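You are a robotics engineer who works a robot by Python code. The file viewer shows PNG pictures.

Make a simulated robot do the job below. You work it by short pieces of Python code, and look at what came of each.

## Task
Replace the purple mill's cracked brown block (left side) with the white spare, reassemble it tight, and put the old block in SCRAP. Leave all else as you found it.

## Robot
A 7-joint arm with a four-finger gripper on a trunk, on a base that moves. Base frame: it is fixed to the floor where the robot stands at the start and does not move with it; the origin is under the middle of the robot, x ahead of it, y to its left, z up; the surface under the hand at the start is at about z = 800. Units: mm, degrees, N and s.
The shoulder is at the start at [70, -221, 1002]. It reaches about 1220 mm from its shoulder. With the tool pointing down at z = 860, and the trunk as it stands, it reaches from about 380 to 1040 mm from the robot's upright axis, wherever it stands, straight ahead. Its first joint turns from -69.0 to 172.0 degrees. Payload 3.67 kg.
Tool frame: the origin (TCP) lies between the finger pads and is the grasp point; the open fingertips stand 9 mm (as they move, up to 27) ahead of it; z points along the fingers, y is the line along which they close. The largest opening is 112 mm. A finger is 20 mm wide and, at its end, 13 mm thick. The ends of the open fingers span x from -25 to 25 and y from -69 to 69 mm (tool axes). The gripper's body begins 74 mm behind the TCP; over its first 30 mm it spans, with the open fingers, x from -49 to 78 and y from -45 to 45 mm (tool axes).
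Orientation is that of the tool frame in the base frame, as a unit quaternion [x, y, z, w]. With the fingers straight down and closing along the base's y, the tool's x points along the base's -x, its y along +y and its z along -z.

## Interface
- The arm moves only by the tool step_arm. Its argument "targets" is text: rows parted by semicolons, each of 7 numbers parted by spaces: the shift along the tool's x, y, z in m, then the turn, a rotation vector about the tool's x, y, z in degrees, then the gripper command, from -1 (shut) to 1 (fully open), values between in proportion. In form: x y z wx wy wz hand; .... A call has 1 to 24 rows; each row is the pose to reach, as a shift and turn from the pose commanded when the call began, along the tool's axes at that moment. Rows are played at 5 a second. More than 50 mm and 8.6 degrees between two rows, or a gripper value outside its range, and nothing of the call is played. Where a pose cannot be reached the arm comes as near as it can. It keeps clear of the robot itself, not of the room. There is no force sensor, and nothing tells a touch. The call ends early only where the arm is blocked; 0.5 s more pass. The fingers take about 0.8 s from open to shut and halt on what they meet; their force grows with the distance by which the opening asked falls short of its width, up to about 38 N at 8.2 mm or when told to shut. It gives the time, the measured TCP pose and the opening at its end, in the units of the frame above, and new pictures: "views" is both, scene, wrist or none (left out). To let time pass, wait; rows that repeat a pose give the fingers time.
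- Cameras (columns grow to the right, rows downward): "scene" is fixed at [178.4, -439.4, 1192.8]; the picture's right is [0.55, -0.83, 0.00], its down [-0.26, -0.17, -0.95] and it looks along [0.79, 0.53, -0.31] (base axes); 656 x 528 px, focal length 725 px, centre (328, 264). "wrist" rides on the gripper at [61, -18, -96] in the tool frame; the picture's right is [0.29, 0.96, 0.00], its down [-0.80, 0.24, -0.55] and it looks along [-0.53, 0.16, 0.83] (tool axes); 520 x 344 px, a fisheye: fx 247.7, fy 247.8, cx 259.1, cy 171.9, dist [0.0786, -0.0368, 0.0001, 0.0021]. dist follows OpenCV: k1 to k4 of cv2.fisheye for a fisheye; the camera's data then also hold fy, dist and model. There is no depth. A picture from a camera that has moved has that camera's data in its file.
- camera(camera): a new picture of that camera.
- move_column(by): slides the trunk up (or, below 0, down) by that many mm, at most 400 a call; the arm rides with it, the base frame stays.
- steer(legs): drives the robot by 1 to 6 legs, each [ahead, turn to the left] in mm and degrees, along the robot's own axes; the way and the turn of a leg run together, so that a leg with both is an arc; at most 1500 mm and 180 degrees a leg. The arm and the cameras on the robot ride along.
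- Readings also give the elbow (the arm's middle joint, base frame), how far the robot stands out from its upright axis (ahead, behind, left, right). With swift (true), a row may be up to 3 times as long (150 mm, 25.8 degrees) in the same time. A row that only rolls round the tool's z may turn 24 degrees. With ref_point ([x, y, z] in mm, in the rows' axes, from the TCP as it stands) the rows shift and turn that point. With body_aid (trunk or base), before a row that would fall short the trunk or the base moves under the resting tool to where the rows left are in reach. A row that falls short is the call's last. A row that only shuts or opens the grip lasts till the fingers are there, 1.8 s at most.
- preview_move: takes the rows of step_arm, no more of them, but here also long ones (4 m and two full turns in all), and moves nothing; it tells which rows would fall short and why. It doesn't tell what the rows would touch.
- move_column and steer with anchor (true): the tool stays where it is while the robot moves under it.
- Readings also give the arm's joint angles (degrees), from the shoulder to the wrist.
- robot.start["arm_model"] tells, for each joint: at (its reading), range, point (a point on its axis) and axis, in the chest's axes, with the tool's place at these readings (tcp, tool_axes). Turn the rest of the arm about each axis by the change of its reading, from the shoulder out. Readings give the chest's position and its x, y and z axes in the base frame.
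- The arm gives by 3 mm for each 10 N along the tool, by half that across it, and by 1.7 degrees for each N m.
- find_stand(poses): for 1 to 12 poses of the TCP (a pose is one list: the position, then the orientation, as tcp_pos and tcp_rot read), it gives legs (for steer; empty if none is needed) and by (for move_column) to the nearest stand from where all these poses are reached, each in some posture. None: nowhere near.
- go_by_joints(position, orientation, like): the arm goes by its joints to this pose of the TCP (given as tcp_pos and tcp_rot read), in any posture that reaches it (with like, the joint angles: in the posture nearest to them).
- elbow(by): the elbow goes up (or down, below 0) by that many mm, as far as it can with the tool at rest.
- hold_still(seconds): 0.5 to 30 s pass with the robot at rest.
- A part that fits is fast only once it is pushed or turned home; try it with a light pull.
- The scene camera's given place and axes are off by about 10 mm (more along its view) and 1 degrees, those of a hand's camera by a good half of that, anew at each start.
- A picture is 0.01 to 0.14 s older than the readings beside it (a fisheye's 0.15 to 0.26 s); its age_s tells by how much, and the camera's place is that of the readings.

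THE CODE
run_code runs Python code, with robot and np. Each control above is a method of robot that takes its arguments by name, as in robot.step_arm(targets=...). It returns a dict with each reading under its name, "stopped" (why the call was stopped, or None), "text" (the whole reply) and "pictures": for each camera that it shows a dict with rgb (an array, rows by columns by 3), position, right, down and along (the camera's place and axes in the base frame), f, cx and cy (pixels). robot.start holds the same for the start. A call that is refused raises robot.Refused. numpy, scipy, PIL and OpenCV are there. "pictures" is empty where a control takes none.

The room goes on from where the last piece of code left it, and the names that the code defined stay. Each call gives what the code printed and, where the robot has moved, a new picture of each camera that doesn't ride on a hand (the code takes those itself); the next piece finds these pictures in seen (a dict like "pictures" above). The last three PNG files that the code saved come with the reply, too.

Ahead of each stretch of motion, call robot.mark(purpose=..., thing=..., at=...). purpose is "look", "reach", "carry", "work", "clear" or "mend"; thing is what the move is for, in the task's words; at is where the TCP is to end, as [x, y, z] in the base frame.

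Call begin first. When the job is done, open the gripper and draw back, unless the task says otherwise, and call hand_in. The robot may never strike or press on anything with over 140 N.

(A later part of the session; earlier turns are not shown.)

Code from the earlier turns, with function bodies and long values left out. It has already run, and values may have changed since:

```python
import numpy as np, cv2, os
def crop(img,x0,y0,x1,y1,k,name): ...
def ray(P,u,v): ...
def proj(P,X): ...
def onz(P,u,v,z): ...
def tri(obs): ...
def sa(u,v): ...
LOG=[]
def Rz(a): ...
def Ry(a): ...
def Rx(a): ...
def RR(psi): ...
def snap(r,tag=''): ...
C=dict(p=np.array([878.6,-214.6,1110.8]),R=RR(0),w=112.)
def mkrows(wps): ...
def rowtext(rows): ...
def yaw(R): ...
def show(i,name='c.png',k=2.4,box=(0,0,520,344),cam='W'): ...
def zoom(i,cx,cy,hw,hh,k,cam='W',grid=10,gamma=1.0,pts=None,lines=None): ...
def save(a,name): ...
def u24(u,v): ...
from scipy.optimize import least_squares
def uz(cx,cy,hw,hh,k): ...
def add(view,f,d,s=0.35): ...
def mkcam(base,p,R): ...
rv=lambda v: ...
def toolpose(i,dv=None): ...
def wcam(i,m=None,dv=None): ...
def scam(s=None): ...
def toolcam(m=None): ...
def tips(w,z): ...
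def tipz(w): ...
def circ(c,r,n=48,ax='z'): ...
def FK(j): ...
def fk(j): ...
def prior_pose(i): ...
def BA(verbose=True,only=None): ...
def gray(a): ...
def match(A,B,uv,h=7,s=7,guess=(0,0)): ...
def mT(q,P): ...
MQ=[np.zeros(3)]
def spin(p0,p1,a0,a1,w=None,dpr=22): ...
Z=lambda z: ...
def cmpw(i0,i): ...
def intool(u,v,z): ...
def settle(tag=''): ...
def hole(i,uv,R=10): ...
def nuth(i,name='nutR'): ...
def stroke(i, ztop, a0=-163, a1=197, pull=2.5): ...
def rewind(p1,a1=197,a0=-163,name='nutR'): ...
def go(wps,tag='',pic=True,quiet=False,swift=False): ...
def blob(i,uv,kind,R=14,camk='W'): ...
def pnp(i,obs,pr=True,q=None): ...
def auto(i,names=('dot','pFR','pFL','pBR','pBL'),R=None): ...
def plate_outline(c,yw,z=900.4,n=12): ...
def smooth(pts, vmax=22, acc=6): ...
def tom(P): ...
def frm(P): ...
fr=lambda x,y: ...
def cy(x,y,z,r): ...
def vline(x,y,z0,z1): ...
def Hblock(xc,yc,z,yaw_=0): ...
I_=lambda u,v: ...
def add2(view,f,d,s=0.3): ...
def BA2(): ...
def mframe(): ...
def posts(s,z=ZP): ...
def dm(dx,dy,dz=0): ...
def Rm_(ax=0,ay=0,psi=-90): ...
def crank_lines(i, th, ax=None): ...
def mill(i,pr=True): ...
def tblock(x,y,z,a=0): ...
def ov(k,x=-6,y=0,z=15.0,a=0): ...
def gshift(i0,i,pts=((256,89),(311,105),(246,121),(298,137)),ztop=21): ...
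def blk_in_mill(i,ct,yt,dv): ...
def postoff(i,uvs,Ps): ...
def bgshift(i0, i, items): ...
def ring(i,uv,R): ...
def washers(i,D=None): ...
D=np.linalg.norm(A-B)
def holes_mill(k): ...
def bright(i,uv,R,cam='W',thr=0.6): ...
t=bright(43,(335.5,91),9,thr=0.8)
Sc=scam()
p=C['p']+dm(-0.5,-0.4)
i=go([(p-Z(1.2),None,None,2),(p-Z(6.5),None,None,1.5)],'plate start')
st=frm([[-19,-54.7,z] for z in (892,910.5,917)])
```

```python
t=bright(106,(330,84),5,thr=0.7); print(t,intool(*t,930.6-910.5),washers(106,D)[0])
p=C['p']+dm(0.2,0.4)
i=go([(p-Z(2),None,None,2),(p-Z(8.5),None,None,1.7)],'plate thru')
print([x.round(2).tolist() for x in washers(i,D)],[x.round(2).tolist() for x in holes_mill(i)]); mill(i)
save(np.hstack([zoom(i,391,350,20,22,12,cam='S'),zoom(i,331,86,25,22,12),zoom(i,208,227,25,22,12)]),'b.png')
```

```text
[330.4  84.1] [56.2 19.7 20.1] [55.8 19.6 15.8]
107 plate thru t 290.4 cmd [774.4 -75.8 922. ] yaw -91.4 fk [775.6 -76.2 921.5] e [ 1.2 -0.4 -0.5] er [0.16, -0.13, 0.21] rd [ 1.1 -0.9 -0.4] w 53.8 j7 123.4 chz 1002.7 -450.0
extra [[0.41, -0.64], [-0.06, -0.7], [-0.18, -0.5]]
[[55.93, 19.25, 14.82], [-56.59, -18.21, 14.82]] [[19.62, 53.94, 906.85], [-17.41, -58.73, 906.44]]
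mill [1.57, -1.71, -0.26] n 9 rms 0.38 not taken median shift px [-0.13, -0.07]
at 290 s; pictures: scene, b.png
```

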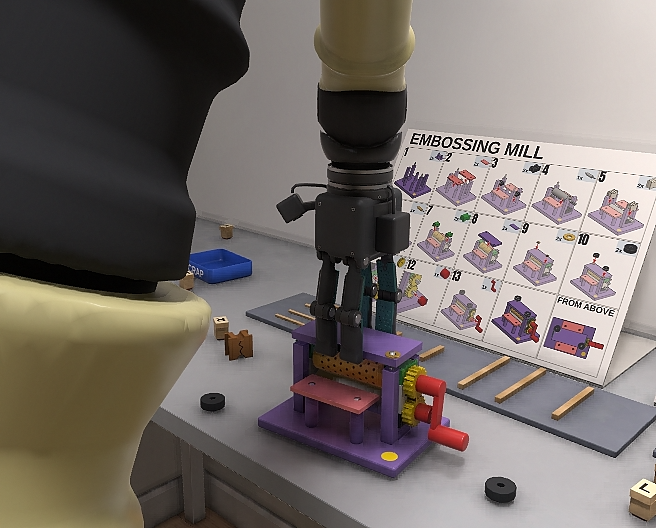

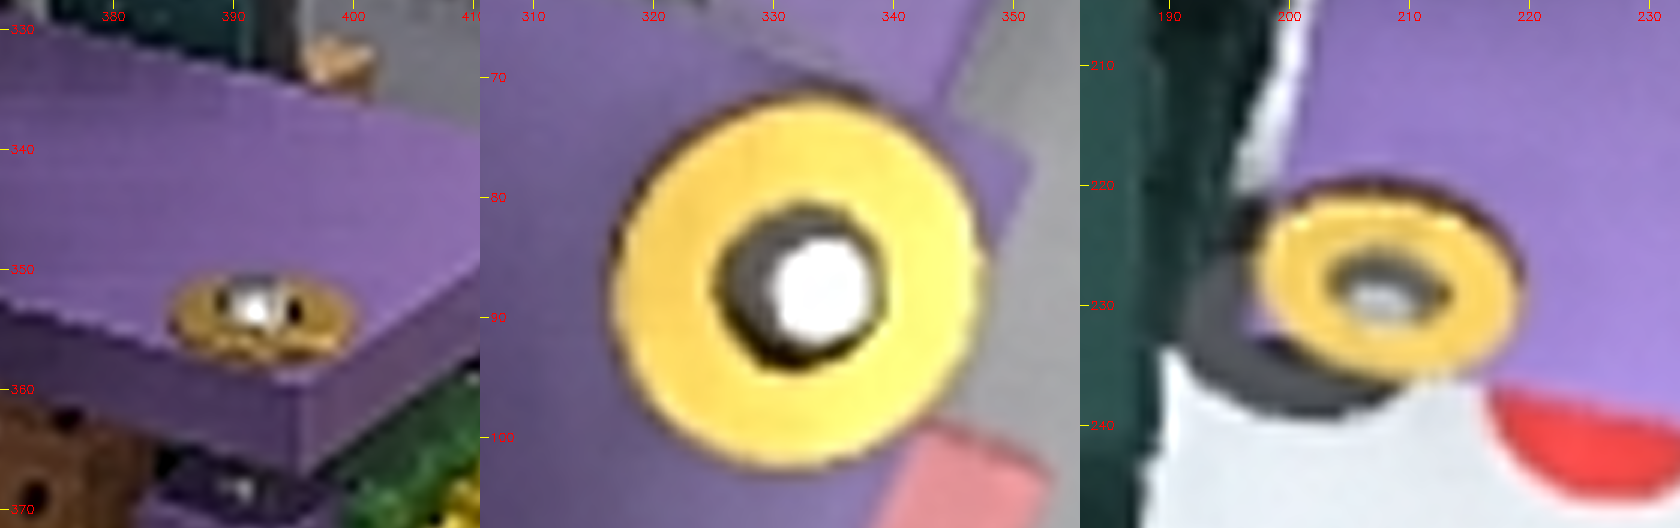

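```python
p=C['p'].copy(); p[2]=915.4
i=go([(p,None,None,2.2)],'plate seated')
robot.mark(purpose='clear',thing='top plate',at=p.tolist())
j=go([(None,None,52,5),(None,None,58,5),(None,None,64,5)],'plate free'); mill(j)
save(np.vstack([np.hstack([zoom(k,390,365,50,32,6,cam='S') for k in (43,i,j)]),np.hstack([zoom(k,300,70,75,48,4) for k in (43,i,j)])]),'b.png')
for k in range(4,43): print(k,LOG[k]['tag'],np.round(LOG[k].get('cp',np.zeros(3)),1),np.round(fk(LOG[k]['j'])[0],1),round(yaw(fk(LOG[k]['j'])[1]),1),LOG[k]['g'],LOG[k]['j'][6])
```

```text
108 plate seated t 291.8 cmd [774.4 -75.8 915.4] yaw -91.4 fk [775.2 -76.5 915.8] e [ 0.8 -0.7  0.4] er [0.22, 0.0, 0.17] rd [ 0.4 -1.   0.6] w 53.8 j7 123.3 chz 1002.7 -450.0
109 plate free t 293.5 cmd [774.4 -75.8 915.4] yaw -91.4 fk [775.  -76.6 915. ] e [ 0.6 -0.8 -0.4] er [-0.17, -0.2, 0.22] rd [ 1.4 -0.   0.3] w 64.3 j7 123.4 chz 1002.7 -450.0
mill [1.58, -1.75, -0.27] n 9 rms 0.40 not taken median shift px [-0.1, -0.0]
4 nutR pre [ 753.6 -127.9  936. ] [ 753.9 -128.9  937.8] -162.9 43.7 157.8
5 nutR down [ 753.6 -126.4  931. ] [ 753.9 -126.9  932.4] -162.9 31.4 157.8
6 nutR grip [ 753.6 -126.4  931. ] [ 754.1 -127.7  932.6] -163.0 26.2 157.8
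7 turn24 [ 753.6 -126.8  931. ] [ 754.5 -126.7  932.8] -139.0 26.2 143.1
8 turn168 [ 753.5 -126.9  931.5] [ 752.8 -128.1  932.2] 5.3 26.2 46.1
9 turn360 [ 753.7 -126.7  932.5] [ 753.4 -127.1  932.7] -162.7 26.2 -127.0
10 pull [ 753.7 -126.7  935. ] [ 753.5 -127.1  933.6] -162.7 26.2 -127.0
11 rewind [ 753.6 -126.8  932.3] [ 754.1 -127.2  933.3] -163.1 39.8 158.9
12 turn2 [ 753.6 -126.8  935.8] [ 755.1 -128.2  933.6] -162.7 26.0 -126.9
13 rewind [ 754.2 -127.3  933.3] [ 754.8 -126.8  934. ] -162.9 42.0 160.7
14 held [0. 0. 0.] [ 754.8 -126.8  934. ] -162.9 42.0 160.7
15  [ 754.4 -129.   933.3] [ 755.1 -128.9  933.5] -162.9 26.2 160.6
16  [ 754.4 -129.   934.3] [ 754.3 -128.4  933.4] -162.7 24.8 -127.0
17  [ 754.4 -129.   936.5] [ 754.3 -128.9  932.7] -162.9 24.8 -126.9
18  [ 754.4 -129.   934.3] [ 755.  -129.5  933.7] -162.9 39.7 162.2
19  [ 753.6 -129.1  935.3] [ 753.7 -128.8  935.5] -162.5 25.0 -127.1
20  [ 753.6 -129.1  937.8] [ 753.9 -128.9  934.8] -162.6 25.0 -127.1
21  [ 753.6 -129.1  935.3] [ 754.7 -129.2  935.3] -163.0 40.5 164.2
22  [ 753.3 -129.6  936.3] [ 754.  -129.8  936.8] -162.7 24.6 -127.0
23  [ 753.3 -129.6  938.8] [ 754.1 -129.8  939.7] -163.0 24.6 -126.8
24 over table [ 745. -250.  845.] [ 746.3 -249.9  845.9] 0.3 24.6 55.8
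25 nutR touch [ 745.  -250.   831.5] [ 745.6 -249.9  830.8] 0.4 24.6 56.5
26 nutR left [ 745. -250.  830.] [ 745.6 -250.2  829.6] -0.1 39.4 56.5
27 nutL pre [793.6 -19.6 936. ] [795.  -19.9 936.9] -162.9 43.6 172.1
28 nutL down [792.5 -19.7 931.2] [794.4 -19.8 931.8] -155.2 35.6 166.7
29  [792.1 -19.3 932.2] [793.5 -19.7 932.7] -154.6 24.7 -128.8
30  [792.1 -19.3 932.2] [793.  -19.7 932.3] -150.8 40.4 165.3
31  [793.1 -20.1 933.2] [794.  -20.5 931.8] -150.7 24.0 -132.5
32  [793.1 -20.1 933.2] [794.3 -19.9 933.5] -146.9 39.6 164.5
33  [793.4 -20.4 934.2] [794.4 -20.4 933.6] -146.6 23.9 -136.5
34  [793.4 -20.4 934.2] [793.6 -19.7 933.6] -143.2 40.4 163.7
35  [794.1 -20.8 935.2] [795.2 -21.  934.7] -142.9 23.9 -140.1
36  [794.1 -20.8 935.2] [794.8 -20.2 934.4] -138.8 39.8 162.4
37  [794.5 -21.3 936.2] [795.8 -21.1 937.7] -138.7 24.2 -144.1
38  [794.5 -21.3 938.7] [794.9 -21.3 938.5] -139.0 24.2 -143.8
39 lift4 [794.5 -21.3 942.7] [794.8 -20.7 942.6] -139.0 24.2 -143.9
40 nutL down [725.  80. 828.] [724.9  80.6 828.6] -49.7 24.2 103.1
41 nutL left [725.   80.  827.5] [724.9  80.3 827.1] -49.9 39.6 103.2
42 left side [765.  10. 965.] [765.3  10.4 963.7] -84.9 70.3 119.5
at 294 s; pictures: scene, b.png
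```

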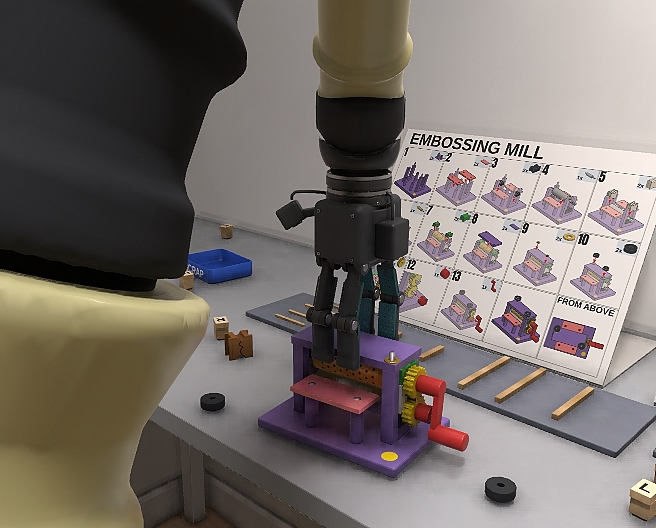

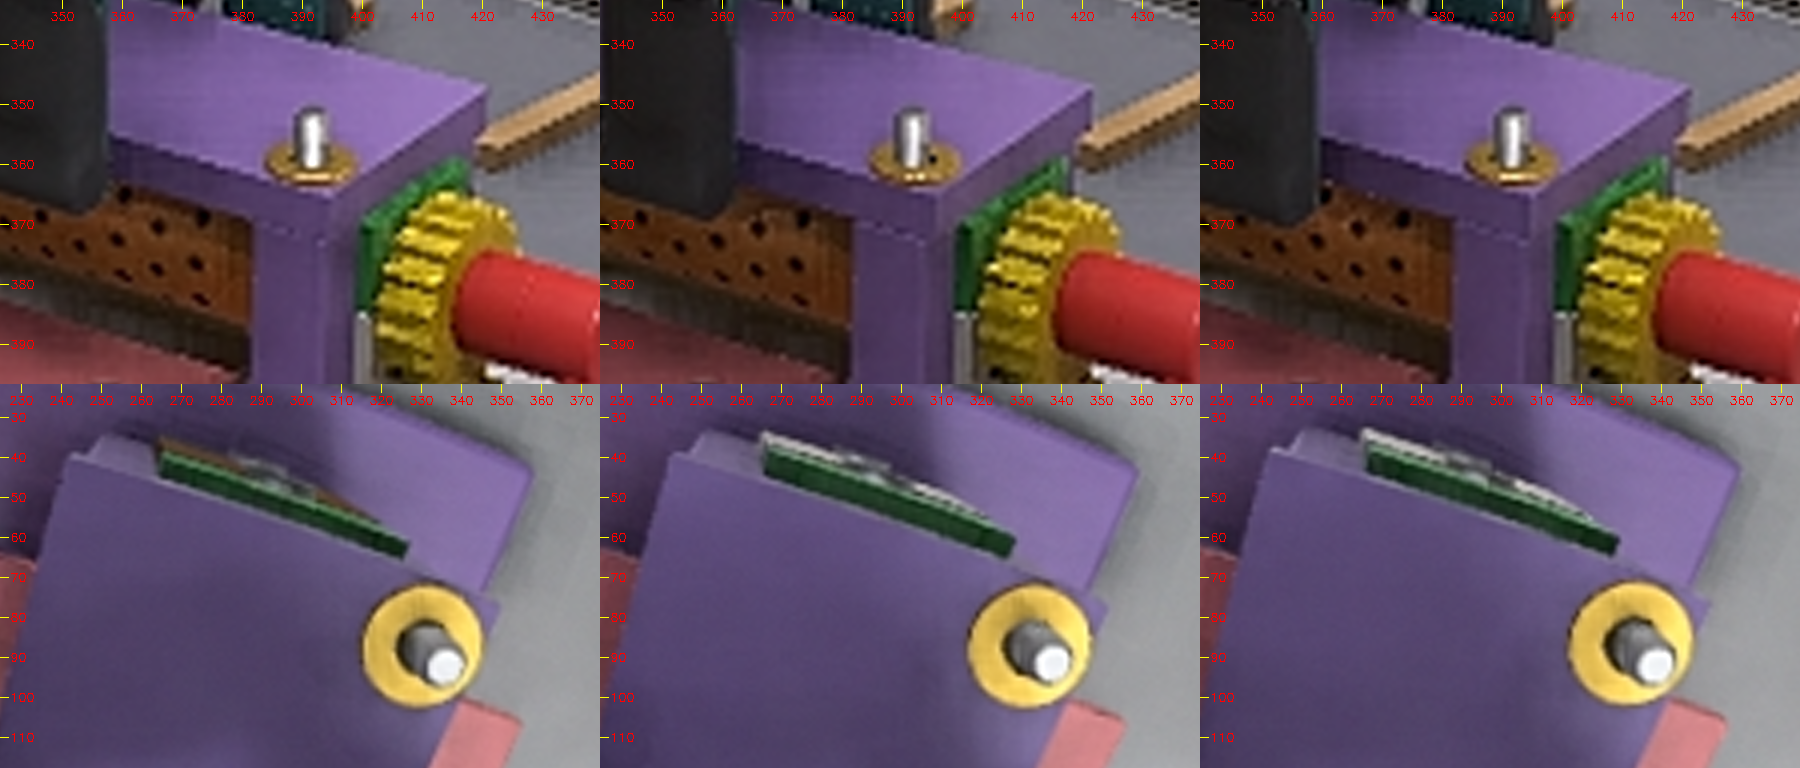

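```python
a=np.vstack([np.hstack([LOG[k]['W']['rgb'] for k in ks]) for ks in ((21,23,26),(37,39,41))])
save(cv2.resize(a,None,fx=1.25,fy=1.25,interpolation=cv2.INTER_CUBIC),'a.png')
save(np.hstack([cv2.resize(LOG[k]['S']['rgb'],None,fx=1,fy=1) for k in (21,23,39)]),'b.png')
print(robot.start['arm_model'])
```

```text
{'at': [164.08, 0.14, 0.96, 97.81, -0.44, -66.27, 1.06], 'range': [[-66.0, 170.0], [-23.0, 147.0], [-147.0, 147.0], [2.0, 144.0], [-164.0, 164.0], [-115.0, 115.0], [-172.0, 172.0]], 'point': [[69.8, -135.9, 0.1], [69.8, -221.2, 0.2], [112.6, -221.5, 150.2], [247.6, -221.7, 490.2], [402.9, -219.2, 461.9], [701.7, -213.7, 330.6], [701.7, -213.7, 275.6]], 'axis': [[0.0, -1.0, 0.0003], [0.9617, -0.0001, -0.2742], [0.2742, -0.0022, 0.9617], [-0.0154, 0.9999, 0.0067], [0.9154, 0.0168, -0.4022], [0.0185, -0.9998, 0.0003], [0.0002, -0.0003, -1.0]], 'slides': [False, False, False, False, False, False, False], 'tcp': [701.7, -213.7, 109.1], 'tool_axes': [[-1.0, 0.0, -0.0002], [0.0, 1.0, -0.0003], [0.0002, -0.0003, -1.0]]}
at 294 s; pictures: a.png, b.png
```

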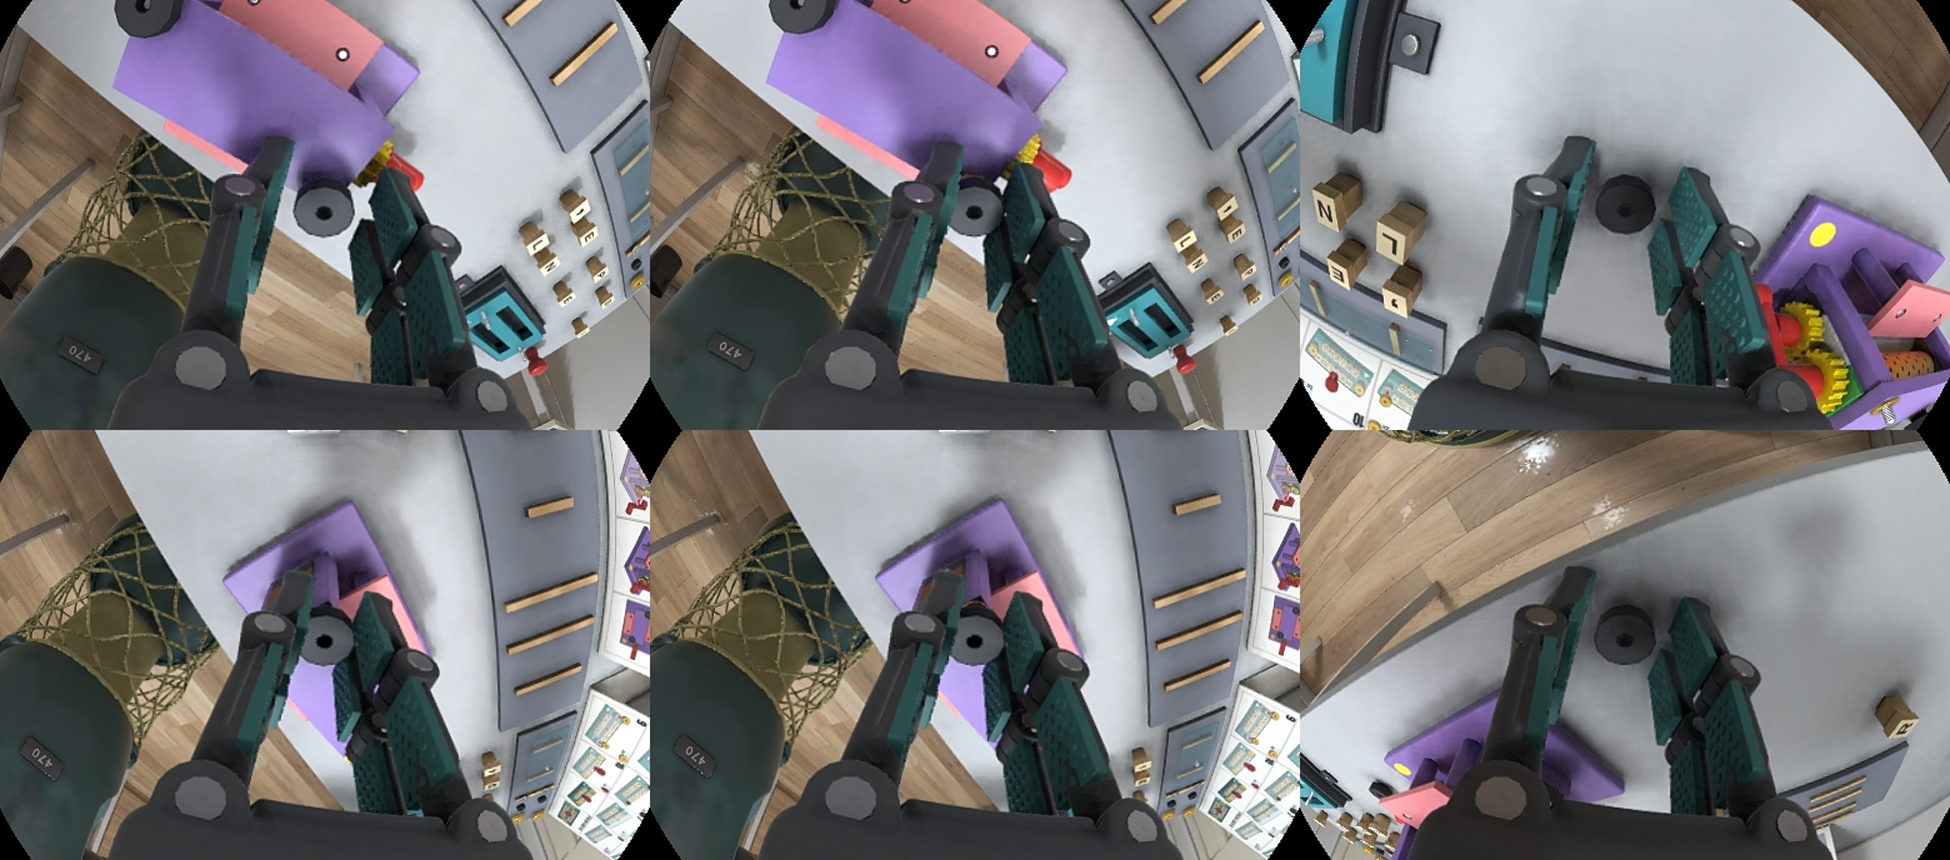

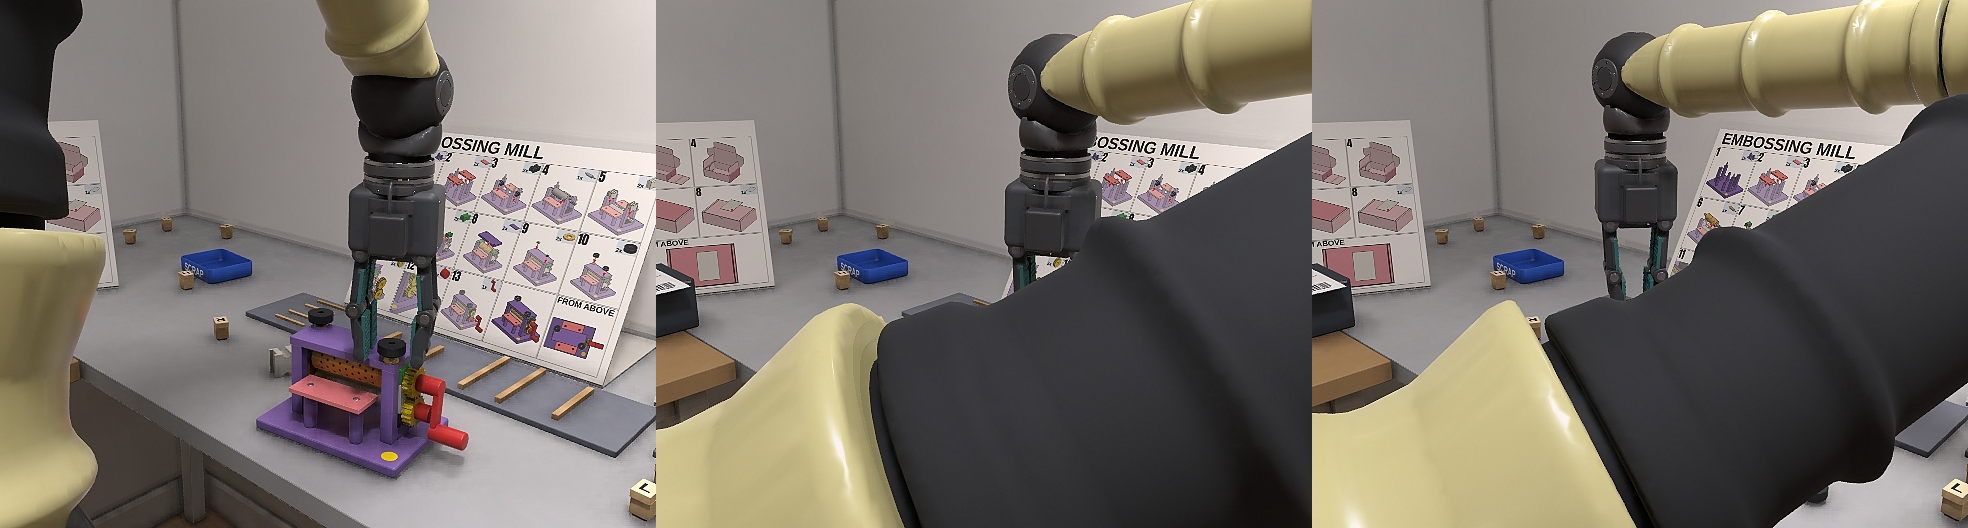

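```python
tgt=np.array([745,-250,830.]); p0=C['p'].copy()
robot.mark(purpose='reach',thing='right nut',at=tgt.tolist())
w=smooth([(p0+Z(42),-91.4),(np.array([750,-225,952]),-15),(np.array([745,-250,915]),0),(tgt,0)],vmax=36,acc=8)
w=[(a,b,(64 if k<3 else max(40,64-6*(k-2))),d,e) for k,(a,b,c,d,e) in enumerate(w)]
print([(x[0].round().tolist(),round(x[1]),x[2]) for x in w])
i=go(w,'nutR pre2',swift=True)
for k in (25,26,i): print(k,intool(*hole(k,proj(toolcam(),[0,0,18])),fk(LOG[k]['j'])[0][2]-812.5))
save(np.hstack([zoom(k,260,165,45,45,6,gamma=0.6) for k in (25,26,i)]),'a.png')
```

```text
[([774.0, -76.0, 923.0], -91, 64), ([774.0, -76.0, 938.0], -91, 64), ([773.0, -81.0, 957.0], -89, 64), ([770.0, -100.0, 957.0], -79, 58), ([767.0, -120.0, 956.0], -69, 52), ([764.0, -141.0, 955.0], -58, 46), ([760.0, -161.0, 954.0], -48, 40), ([757.0, -182.0, 954.0], -37, 40), ([754.0, -202.0, 953.0], -27, 40), ([750.0, -223.0, 951.0], -16, 40), ([747.0, -238.0, 932.0], -7, 40), ([745.0, -250.0, 906.0], 0, 40), ([745.0, -250.0, 876.0], 0, 40), ([745.0, -250.0, 853.0], 0, 40), ([745.0, -250.0, 838.0], 0, 40), ([745.0, -250.0, 830.0], 0, 40)]
110 nutR pre2 t 297.6 cmd [ 745. -250.  830.] yaw -0.0 fk [ 746.3 -249.1  830.4] e [1.3 0.9 0.4] er [0.12, 0.1, -0.21] rd [1.9 1.7 1.4] w 39.6 j7 51.8 chz 1002.8 -450.0
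25 [-1.3  0.9 18.3]
26 [ 1.2  0.8 17.1]
110 [ 0.3 -1.4 17.9]
at 298 s; pictures: scene, a.png
```

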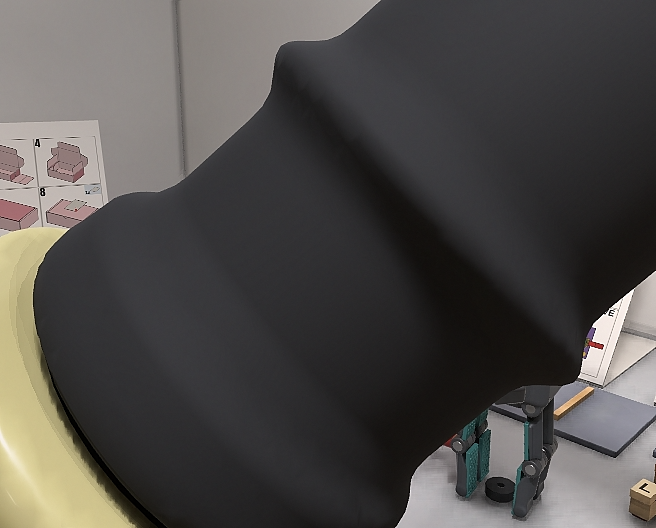

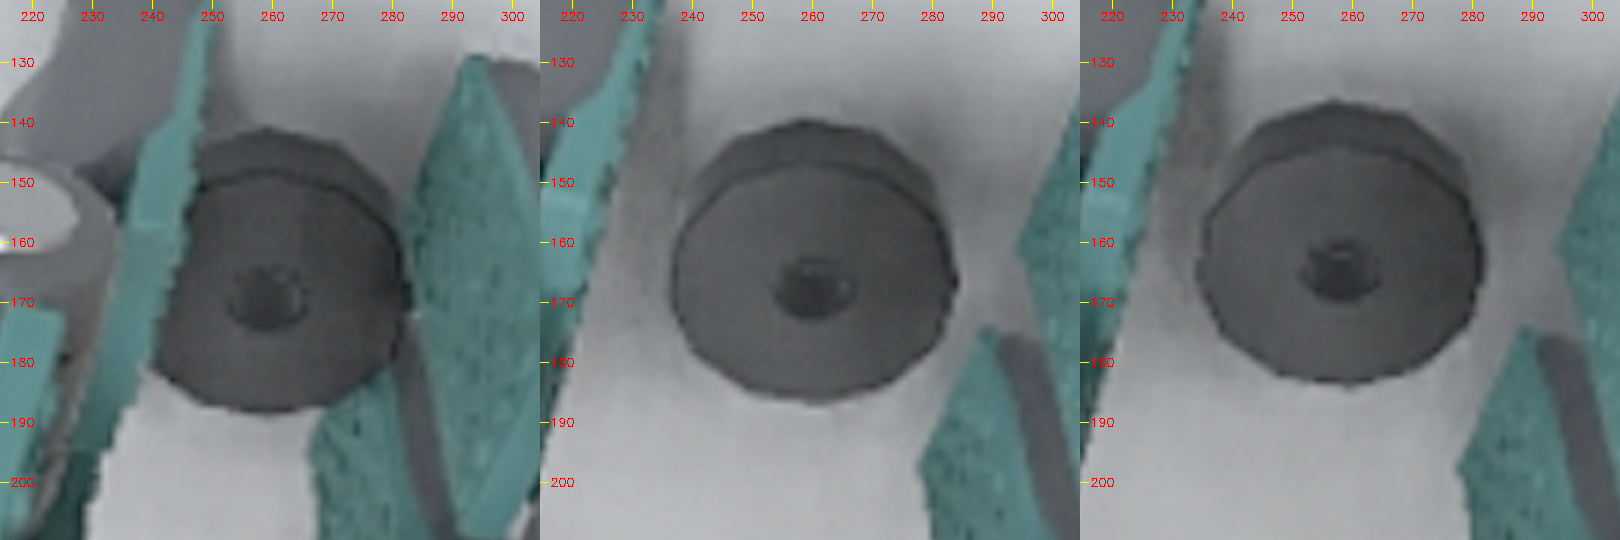

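```python
for k,uv in ((25,(258.7,169.3)),(26,(260,167.5)),(110,(258,164.7))): print(k,intool(*uv,17.5))
print([ (k,intool(*hole(k,proj(toolcam(),[0,0,17])),17).round(2).tolist()) for k in (19,22,23,37,39)])
q=intool(258,164.7,17.8)-np.array([-0.3,0,17.8])
p=C['p']+C['R']@q; p[2]=829.3; print(q,p)
i=go([(p,None,35,5),(None,None,30,5),(None,None,14,5),(None,None,14,5)],'nutR regrip')
save(np.hstack([zoom(k,260,165,45,45,6,gamma=0.6) for k in (23,25,i)]),'a.png')
```

```text
25 [-0.7 -0.2 17.5]
26 [ 0.7  0.2 17.5]
110 [ 2.2 -1.4 17.5]
[(19, [-0.53, 0.01, 17.0]), (22, [-0.54, 0.0, 17.0]), (23, [-0.53, 0.01, 17.0]), (37, [-0.05, -0.06, 17.0]), (39, [-0.07, -0.07, 17.0])]
[ 2.3 -1.4 -0. ] [ 742.7 -251.4  829.3]
111 nutR regrip t 299.3 cmd [ 742.7 -251.4  829.3] yaw -0.0 fk [ 743.2 -251.1  829.4] e [0.5 0.3 0.1] er [0.28, 0.09, -0.24] rd [1.8 0.5 0.7] w 23.8 j7 51.8 chz 1002.8 -450.0
at 299 s; pictures: scene, a.png
```

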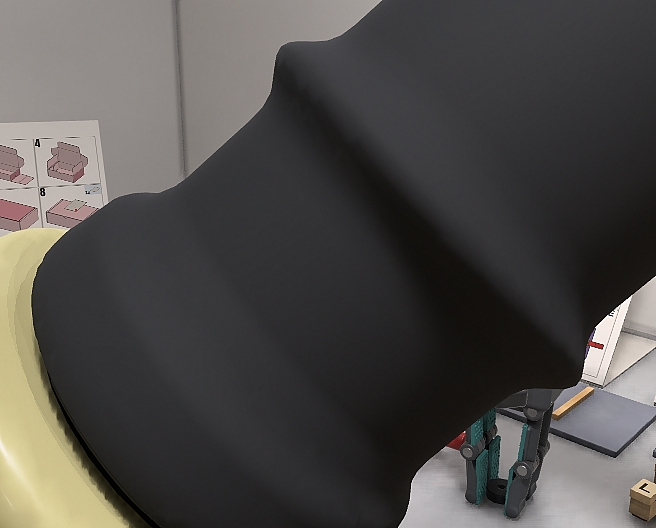

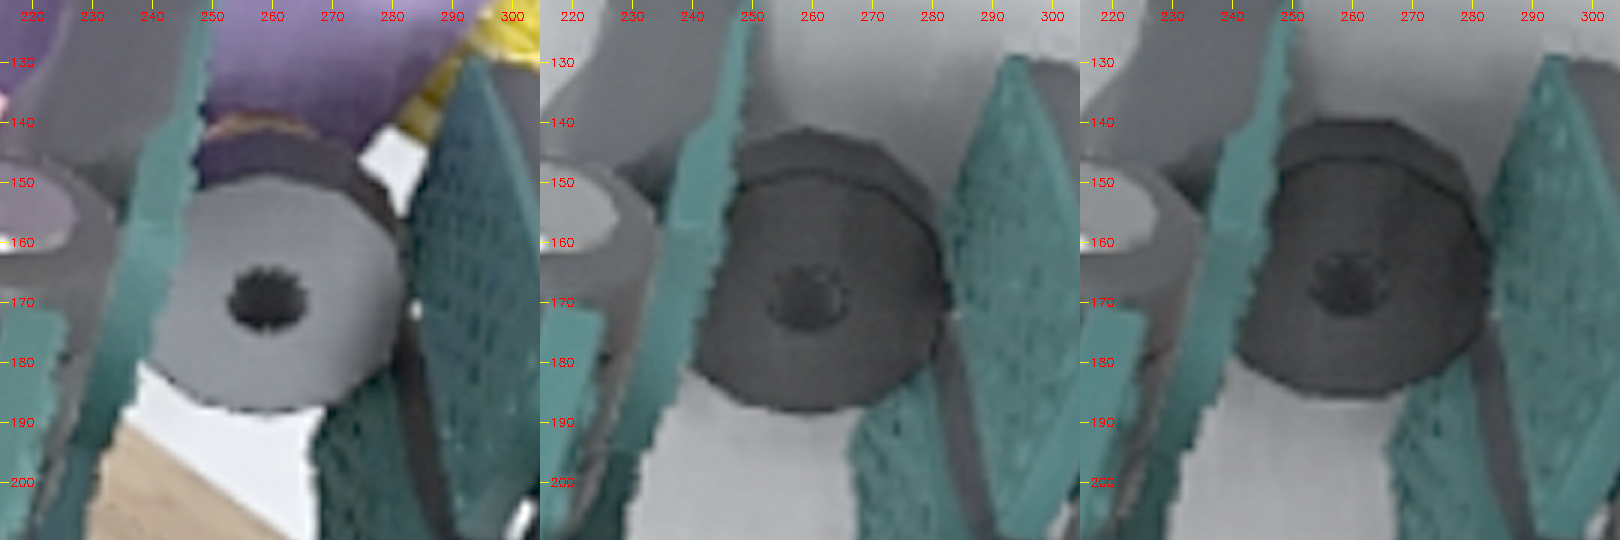

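```python
st=frm([-19,-54.7,948]); tgt=st-np.array([0.7,0,0]); p0=C['p'].copy(); print(tgt)
robot.mark(purpose='carry',thing='right nut',at=[tgt[0],tgt[1],938])
w=smooth([(p0+Z(85),0),(np.array([745,-235,958]),45),(np.r_[tgt[:2],962],197),(tgt,197)],vmax=50,acc=10)
print([(x[0].round().tolist(),round(x[1])) for x in w])
i=go(w,'nutR over',swift=True)
ob=auto(i,('pBR','pBL')); print(ob)
save(cv2.resize(np.hstack([LOG[23]['W']['rgb'],LOG[i]['W']['rgb']]),None,fx=1.8,fy=1.8,interpolation=cv2.INTER_CUBIC),'b.png')
save(np.hstack([zoom(k,265,150,55,55,8,gamma=0.7) for k in (23,i)]),'a.png')
```

```text
[ 754.  -128.9  948. ]
[([743.0, -251.0, 839.0], 0), ([743.0, -251.0, 858.0], 0), ([743.0, -251.0, 887.0], 0), ([743.0, -249.0, 919.0], 5), ([744.0, -243.0, 936.0], 22), ([745.0, -237.0, 953.0], 40), ([746.0, -226.0, 958.0], 57), ([747.0, -214.0, 959.0], 75), ([748.0, -201.0, 959.0], 93), ([749.0, -189.0, 960.0], 111), ([750.0, -177.0, 960.0], 129), ([751.0, -164.0, 961.0], 147), ([752.0, -152.0, 961.0], 164), ([753.0, -142.0, 962.0], 179), ([754.0, -134.0, 962.0], 189), ([754.0, -130.0, 957.0], 196), ([754.0, -129.0, 948.0], 197)]
112 nutR over t 303.6 cmd [ 754.  -128.9  948. ] yaw -163.0 fk [ 754.6 -130.2  948. ] e [ 0.6 -1.3 -0. ] er [-0.14, 0.17, -0.29] rd [ 0.5 -0.7  1. ] w 23.8 j7 -127.8 chz 1002.0 -450.0
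{'pBR': array([272.8,  40.8])}
at 304 s; pictures: scene, b.png, a.png
```

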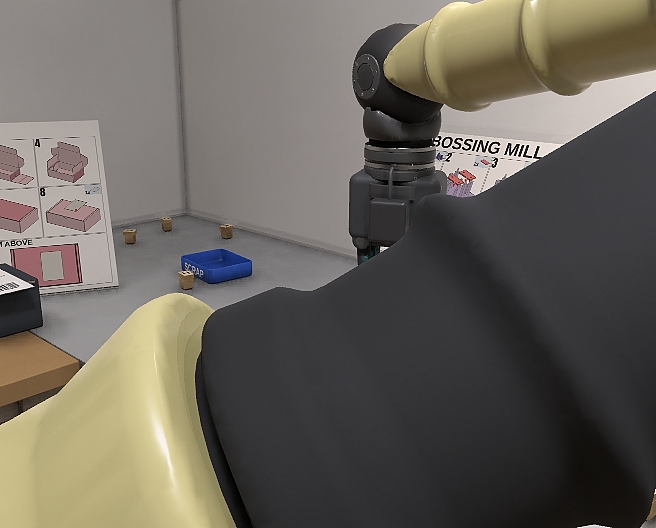

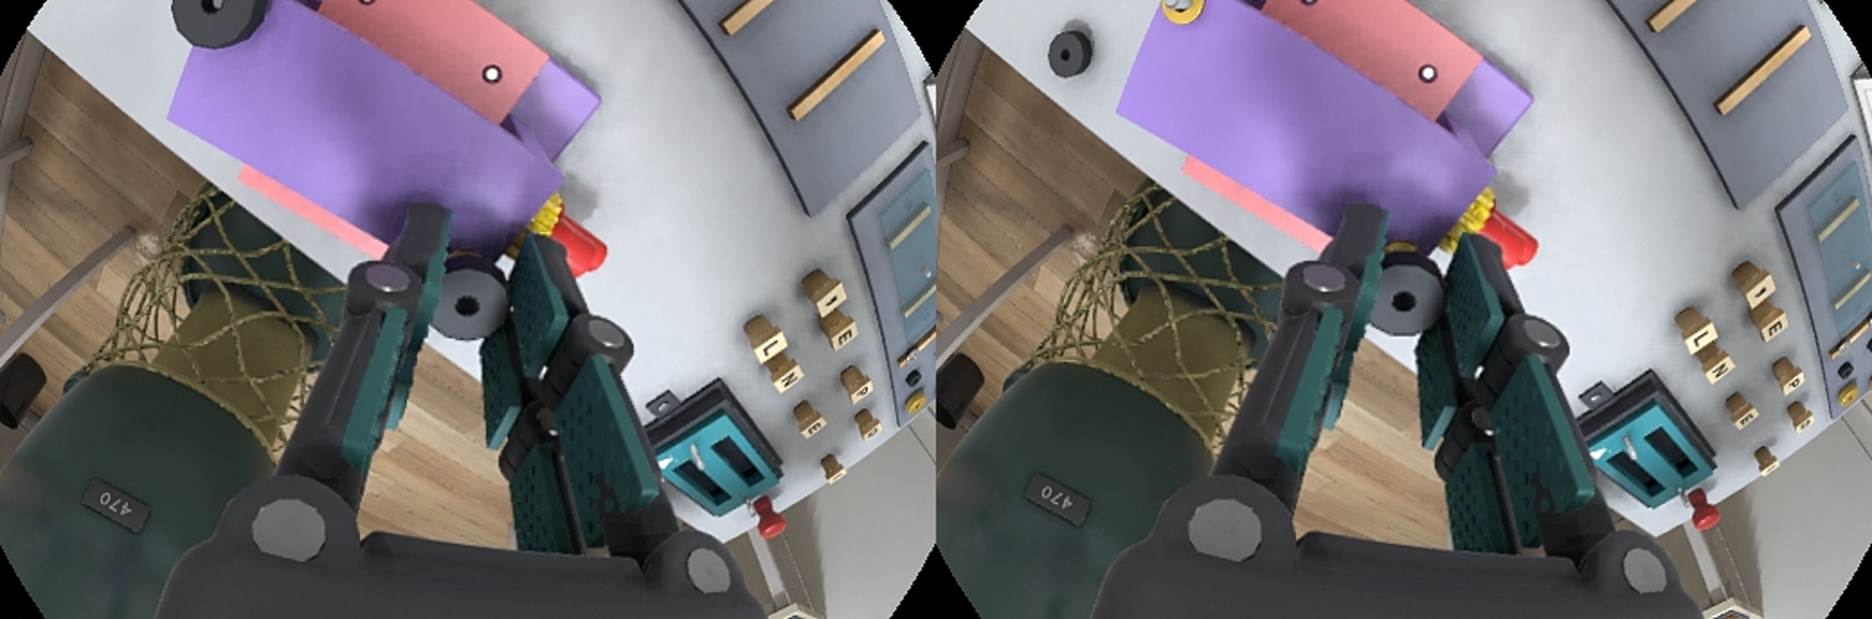

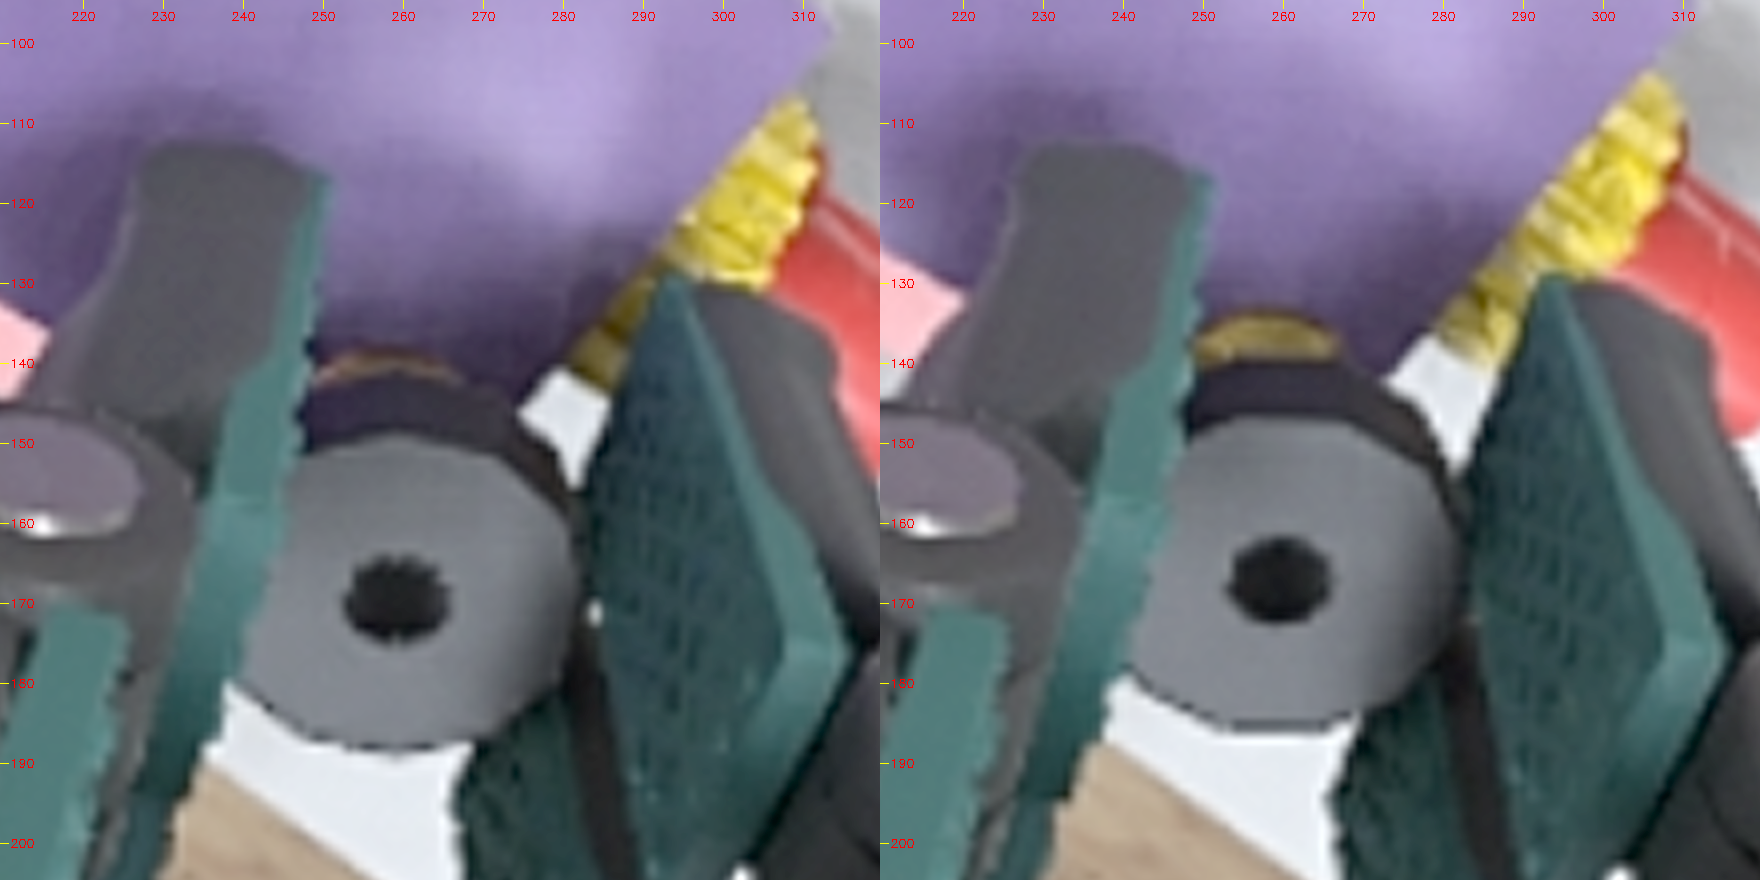

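```python
ITR=[((273.5,41),859.2),((331,56),812.7),((303,32),859.2),((312,99),900.3),((95,66),900.3),((134,99),859.2)]
def nutpos(k,ref,IT,zt):
    e=bgshift(ref,k,IT) if k!=ref else np.zeros(3); p,R=fk(LOG[k]['j']); q=intool(*hole(k,proj(toolcam(),[0,0,zt])),zt)
    return p+e+R@q, q
for k,zt in ((23,16.3),(22,16.3),(19,16.3),(112,18.1)): print(k,*[x.round(2).tolist() for x in nutpos(k,23,ITR,zt)])
print(frm([-19,-54.7,0]))
```

```text
23 [754.0, -129.68, 923.39] [-0.08, -0.13, 16.3]
extra [[0.35, 0.08], [0.38, -0.22], [0.35, 0.0], [-0.21, -0.34], [0.5, 0.31], [0.7, -0.08]]
22 [754.28, -129.7, 920.49] [-0.08, -0.13, 16.3]
extra [[0.75, 0.14], [0.68, 0.07], [0.74, 0.26], [0.52, 0.21], [0.84, -0.13], [1.2, -0.17]]
19 [754.34, -128.59, 919.17] [-0.08, -0.13, 16.3]
extra [[-0.41, 1.68], [0.69, 1.67], [-0.02, 1.8], [0.32, 2.15], [-1.69, 0.77], [-2.05, 0.06]]
112 [754.71, -128.38, 929.88] [0.46, -0.09, 18.1]
[ 754.7 -128.9    0. ]
at 304 s; pictures: none, as the robot has not moved
```

```python
def bgfit(i0,i,items,at,pr=True):
    a=gray(LOG[i0]['W']['rgb']);b=gray(LOG[i]['W']['rgb']); c0=wcam(i0,dv=np.zeros(6)); c1=wcam(i,dv=np.zeros(6)); Ps=[];U=[]
    for uv,z in items:
        uv=np.round(uv); P=onz(c0,*uv,z); g=proj(c1,P)-np.array(uv)
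        try: d,c=match(a,b,uv,h=6,s=6,guess=g)
        except Exception: continue
        if d is not None and c>0.8: Ps.append(P);U.append(np.array(uv)+d)
    Ps=np.array(Ps);U=np.array(U); at=np.r_[at[:2],0]
    T=lambda x:(Ps-at)@Rz(x[2]).T+at+np.array([x[0],x[1],x[3]])
    o=least_squares(lambda x:np.r_[(proj(c1,T(x))-U).ravel()/0.3,x[3]/0.5],np.zeros(4),loss='soft_l1')
    if pr: print('mill moved (as the hand sees it)',o.x.round(2).tolist(),'n',len(Ps),'res',(o.fun[:-1]*0.3).round(1).tolist())
    return o.x
def nutxy(k,zt):
    p,R=fk(LOG[k]['j']); q=intool(*hole(k,proj(toolcam(),[0,0,zt])),zt); return p+R@q
S0=nutxy(23,16.3)
for k,zt in ((22,16.3),(19,16.3),(21,16.3),(112,18.1)):
    x=bgfit(23,k,ITR,S0); print(k,'nut - stud',(nutxy(k,zt)-S0-np.array([x[0],x[1],0])).round(2))
MQs=MQ[0].copy(); mill(21); print(MQ[0], frm([-19,-54.7,0])); MQ[0]=MQs
th=np.linspace(0,2*np.pi,60); circ=lambda c,r:np.array(c)+np.c_[r*np.cos(th),r*np.sin(th),0*th]
ims=[]
for k,zt in ((23,16.3),(112,18.1)):
    n=nutxy(k,zt); cam=wcam(k,dv=np.zeros(6))
    ims.append(zoom(k,260,145,22,18,20,gamma=0.7,lines=[proj(cam,circ([n[0],n[1],901.6],7.5))]))
save(np.hstack(ims),'a.png')
```

```text
mill moved (as the hand sees it) [-0.27, -0.14, 0.15, -0.13] n 6 res [-0.1, -0.1, 0.2, -0.1, -0.1, -0.1, -0.1, 0.9, -0.1, -0.0, 0.5, -0.1]
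22 nut - stud [ 0.2  0.2 -2.9]
mill moved (as the hand sees it) [-0.67, -0.09, 0.02, 0.36] n 6 res [0.0, -0.1, 0.1, 0.0, -0.1, -0.2, -0.2, 0.3, 0.0, 0.1, 0.3, -0.2]
19 nut - stud [ 0.3  1.1 -4.2]
mill moved (as the hand sees it) [-0.06, -0.59, 0.16, -0.03] n 6 res [-0.0, -0.2, 0.2, 0.1, -0.0, -0.3, -0.2, 1.2, -0.1, 0.1, 0.5, -0.2]
21 nut - stud [ 0.4  1.1 -4.4]
mill moved (as the hand sees it) [-0.1, -0.79, -0.92, -0.01] n 6 res [-0.0, 0.1, 0.4, 0.1, 0.3, 0.1, -0.7, -0.7, -0.0, -0.2, -0.0, 0.7]
112 nut - stud [1.  0.4 6.5]
mill [0.43, -0.78, 0.64] n 9 rms 0.15 taken median shift px [-0.66, 0.18]
[ 0.4 -0.8  0.6] [ 754.4 -128.2    0. ]
at 304 s; pictures: a.png
```

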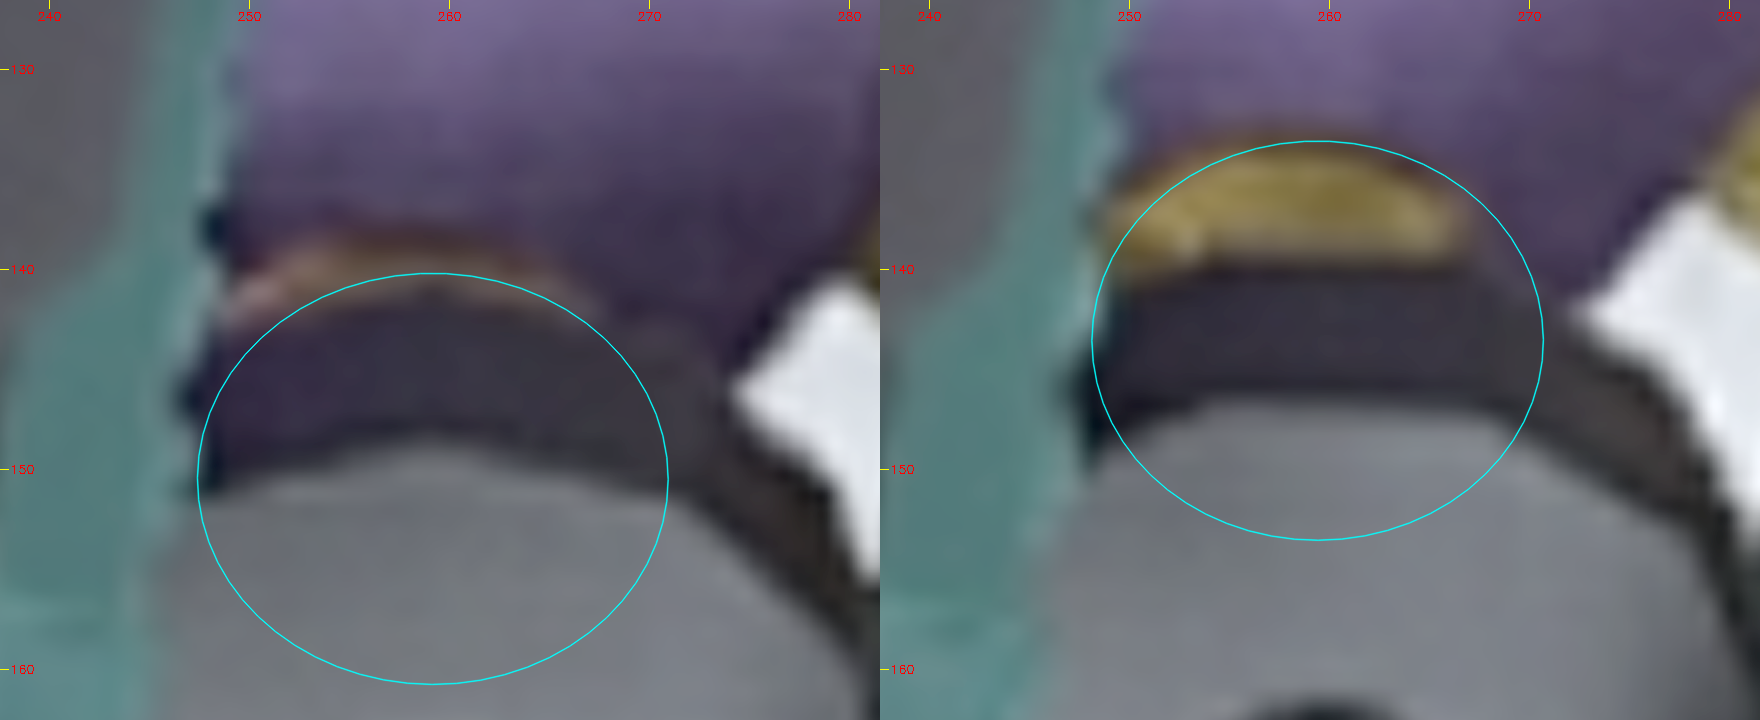

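```python
p=C['p']+np.array([-0.5,0.8,0])
i=go([(np.r_[p[:2],943],None,None,3),(np.r_[p[:2],937],None,None,1.5)],'nutR on')
x=bgfit(23,i,ITR,S0); print('nut - stud',(nutxy(i,18.1)-S0-np.array([x[0]+0.35,x[1]+1.1,0])).round(2),nutxy(i,18.1), hole(i,(259,167)),hole(112,(259,167)))
save(np.hstack([zoom(k,265,150,45,45,7,gamma=0.7) for k in (22,112,i)]),'a.png')
```

```text
113 nutR on t 305.8 cmd [ 753.5 -128.1  937. ] yaw -163.0 fk [ 754.3 -129.1  937.5] e [ 0.8 -0.9  0.5] er [-0.34, 0.2, -0.23] rd [ 0.7 -0.7 -0.8] w 23.8 j7 -127.4 chz 1002.0 -450.0
mill moved (as the hand sees it) [0.07, -0.52, -0.66, 0.21] n 6 res [-0.2, -0.1, -0.1, -0.3, -0.0, 0.0, 0.1, 0.5, -0.0, -0.3, 0.5, 0.1]
nut - stud [ 0.1  0.2 -4. ] [ 754.6 -128.9  919.4] [259.3 167.2] [259.4 167.1]
at 306 s; pictures: scene, a.png
```

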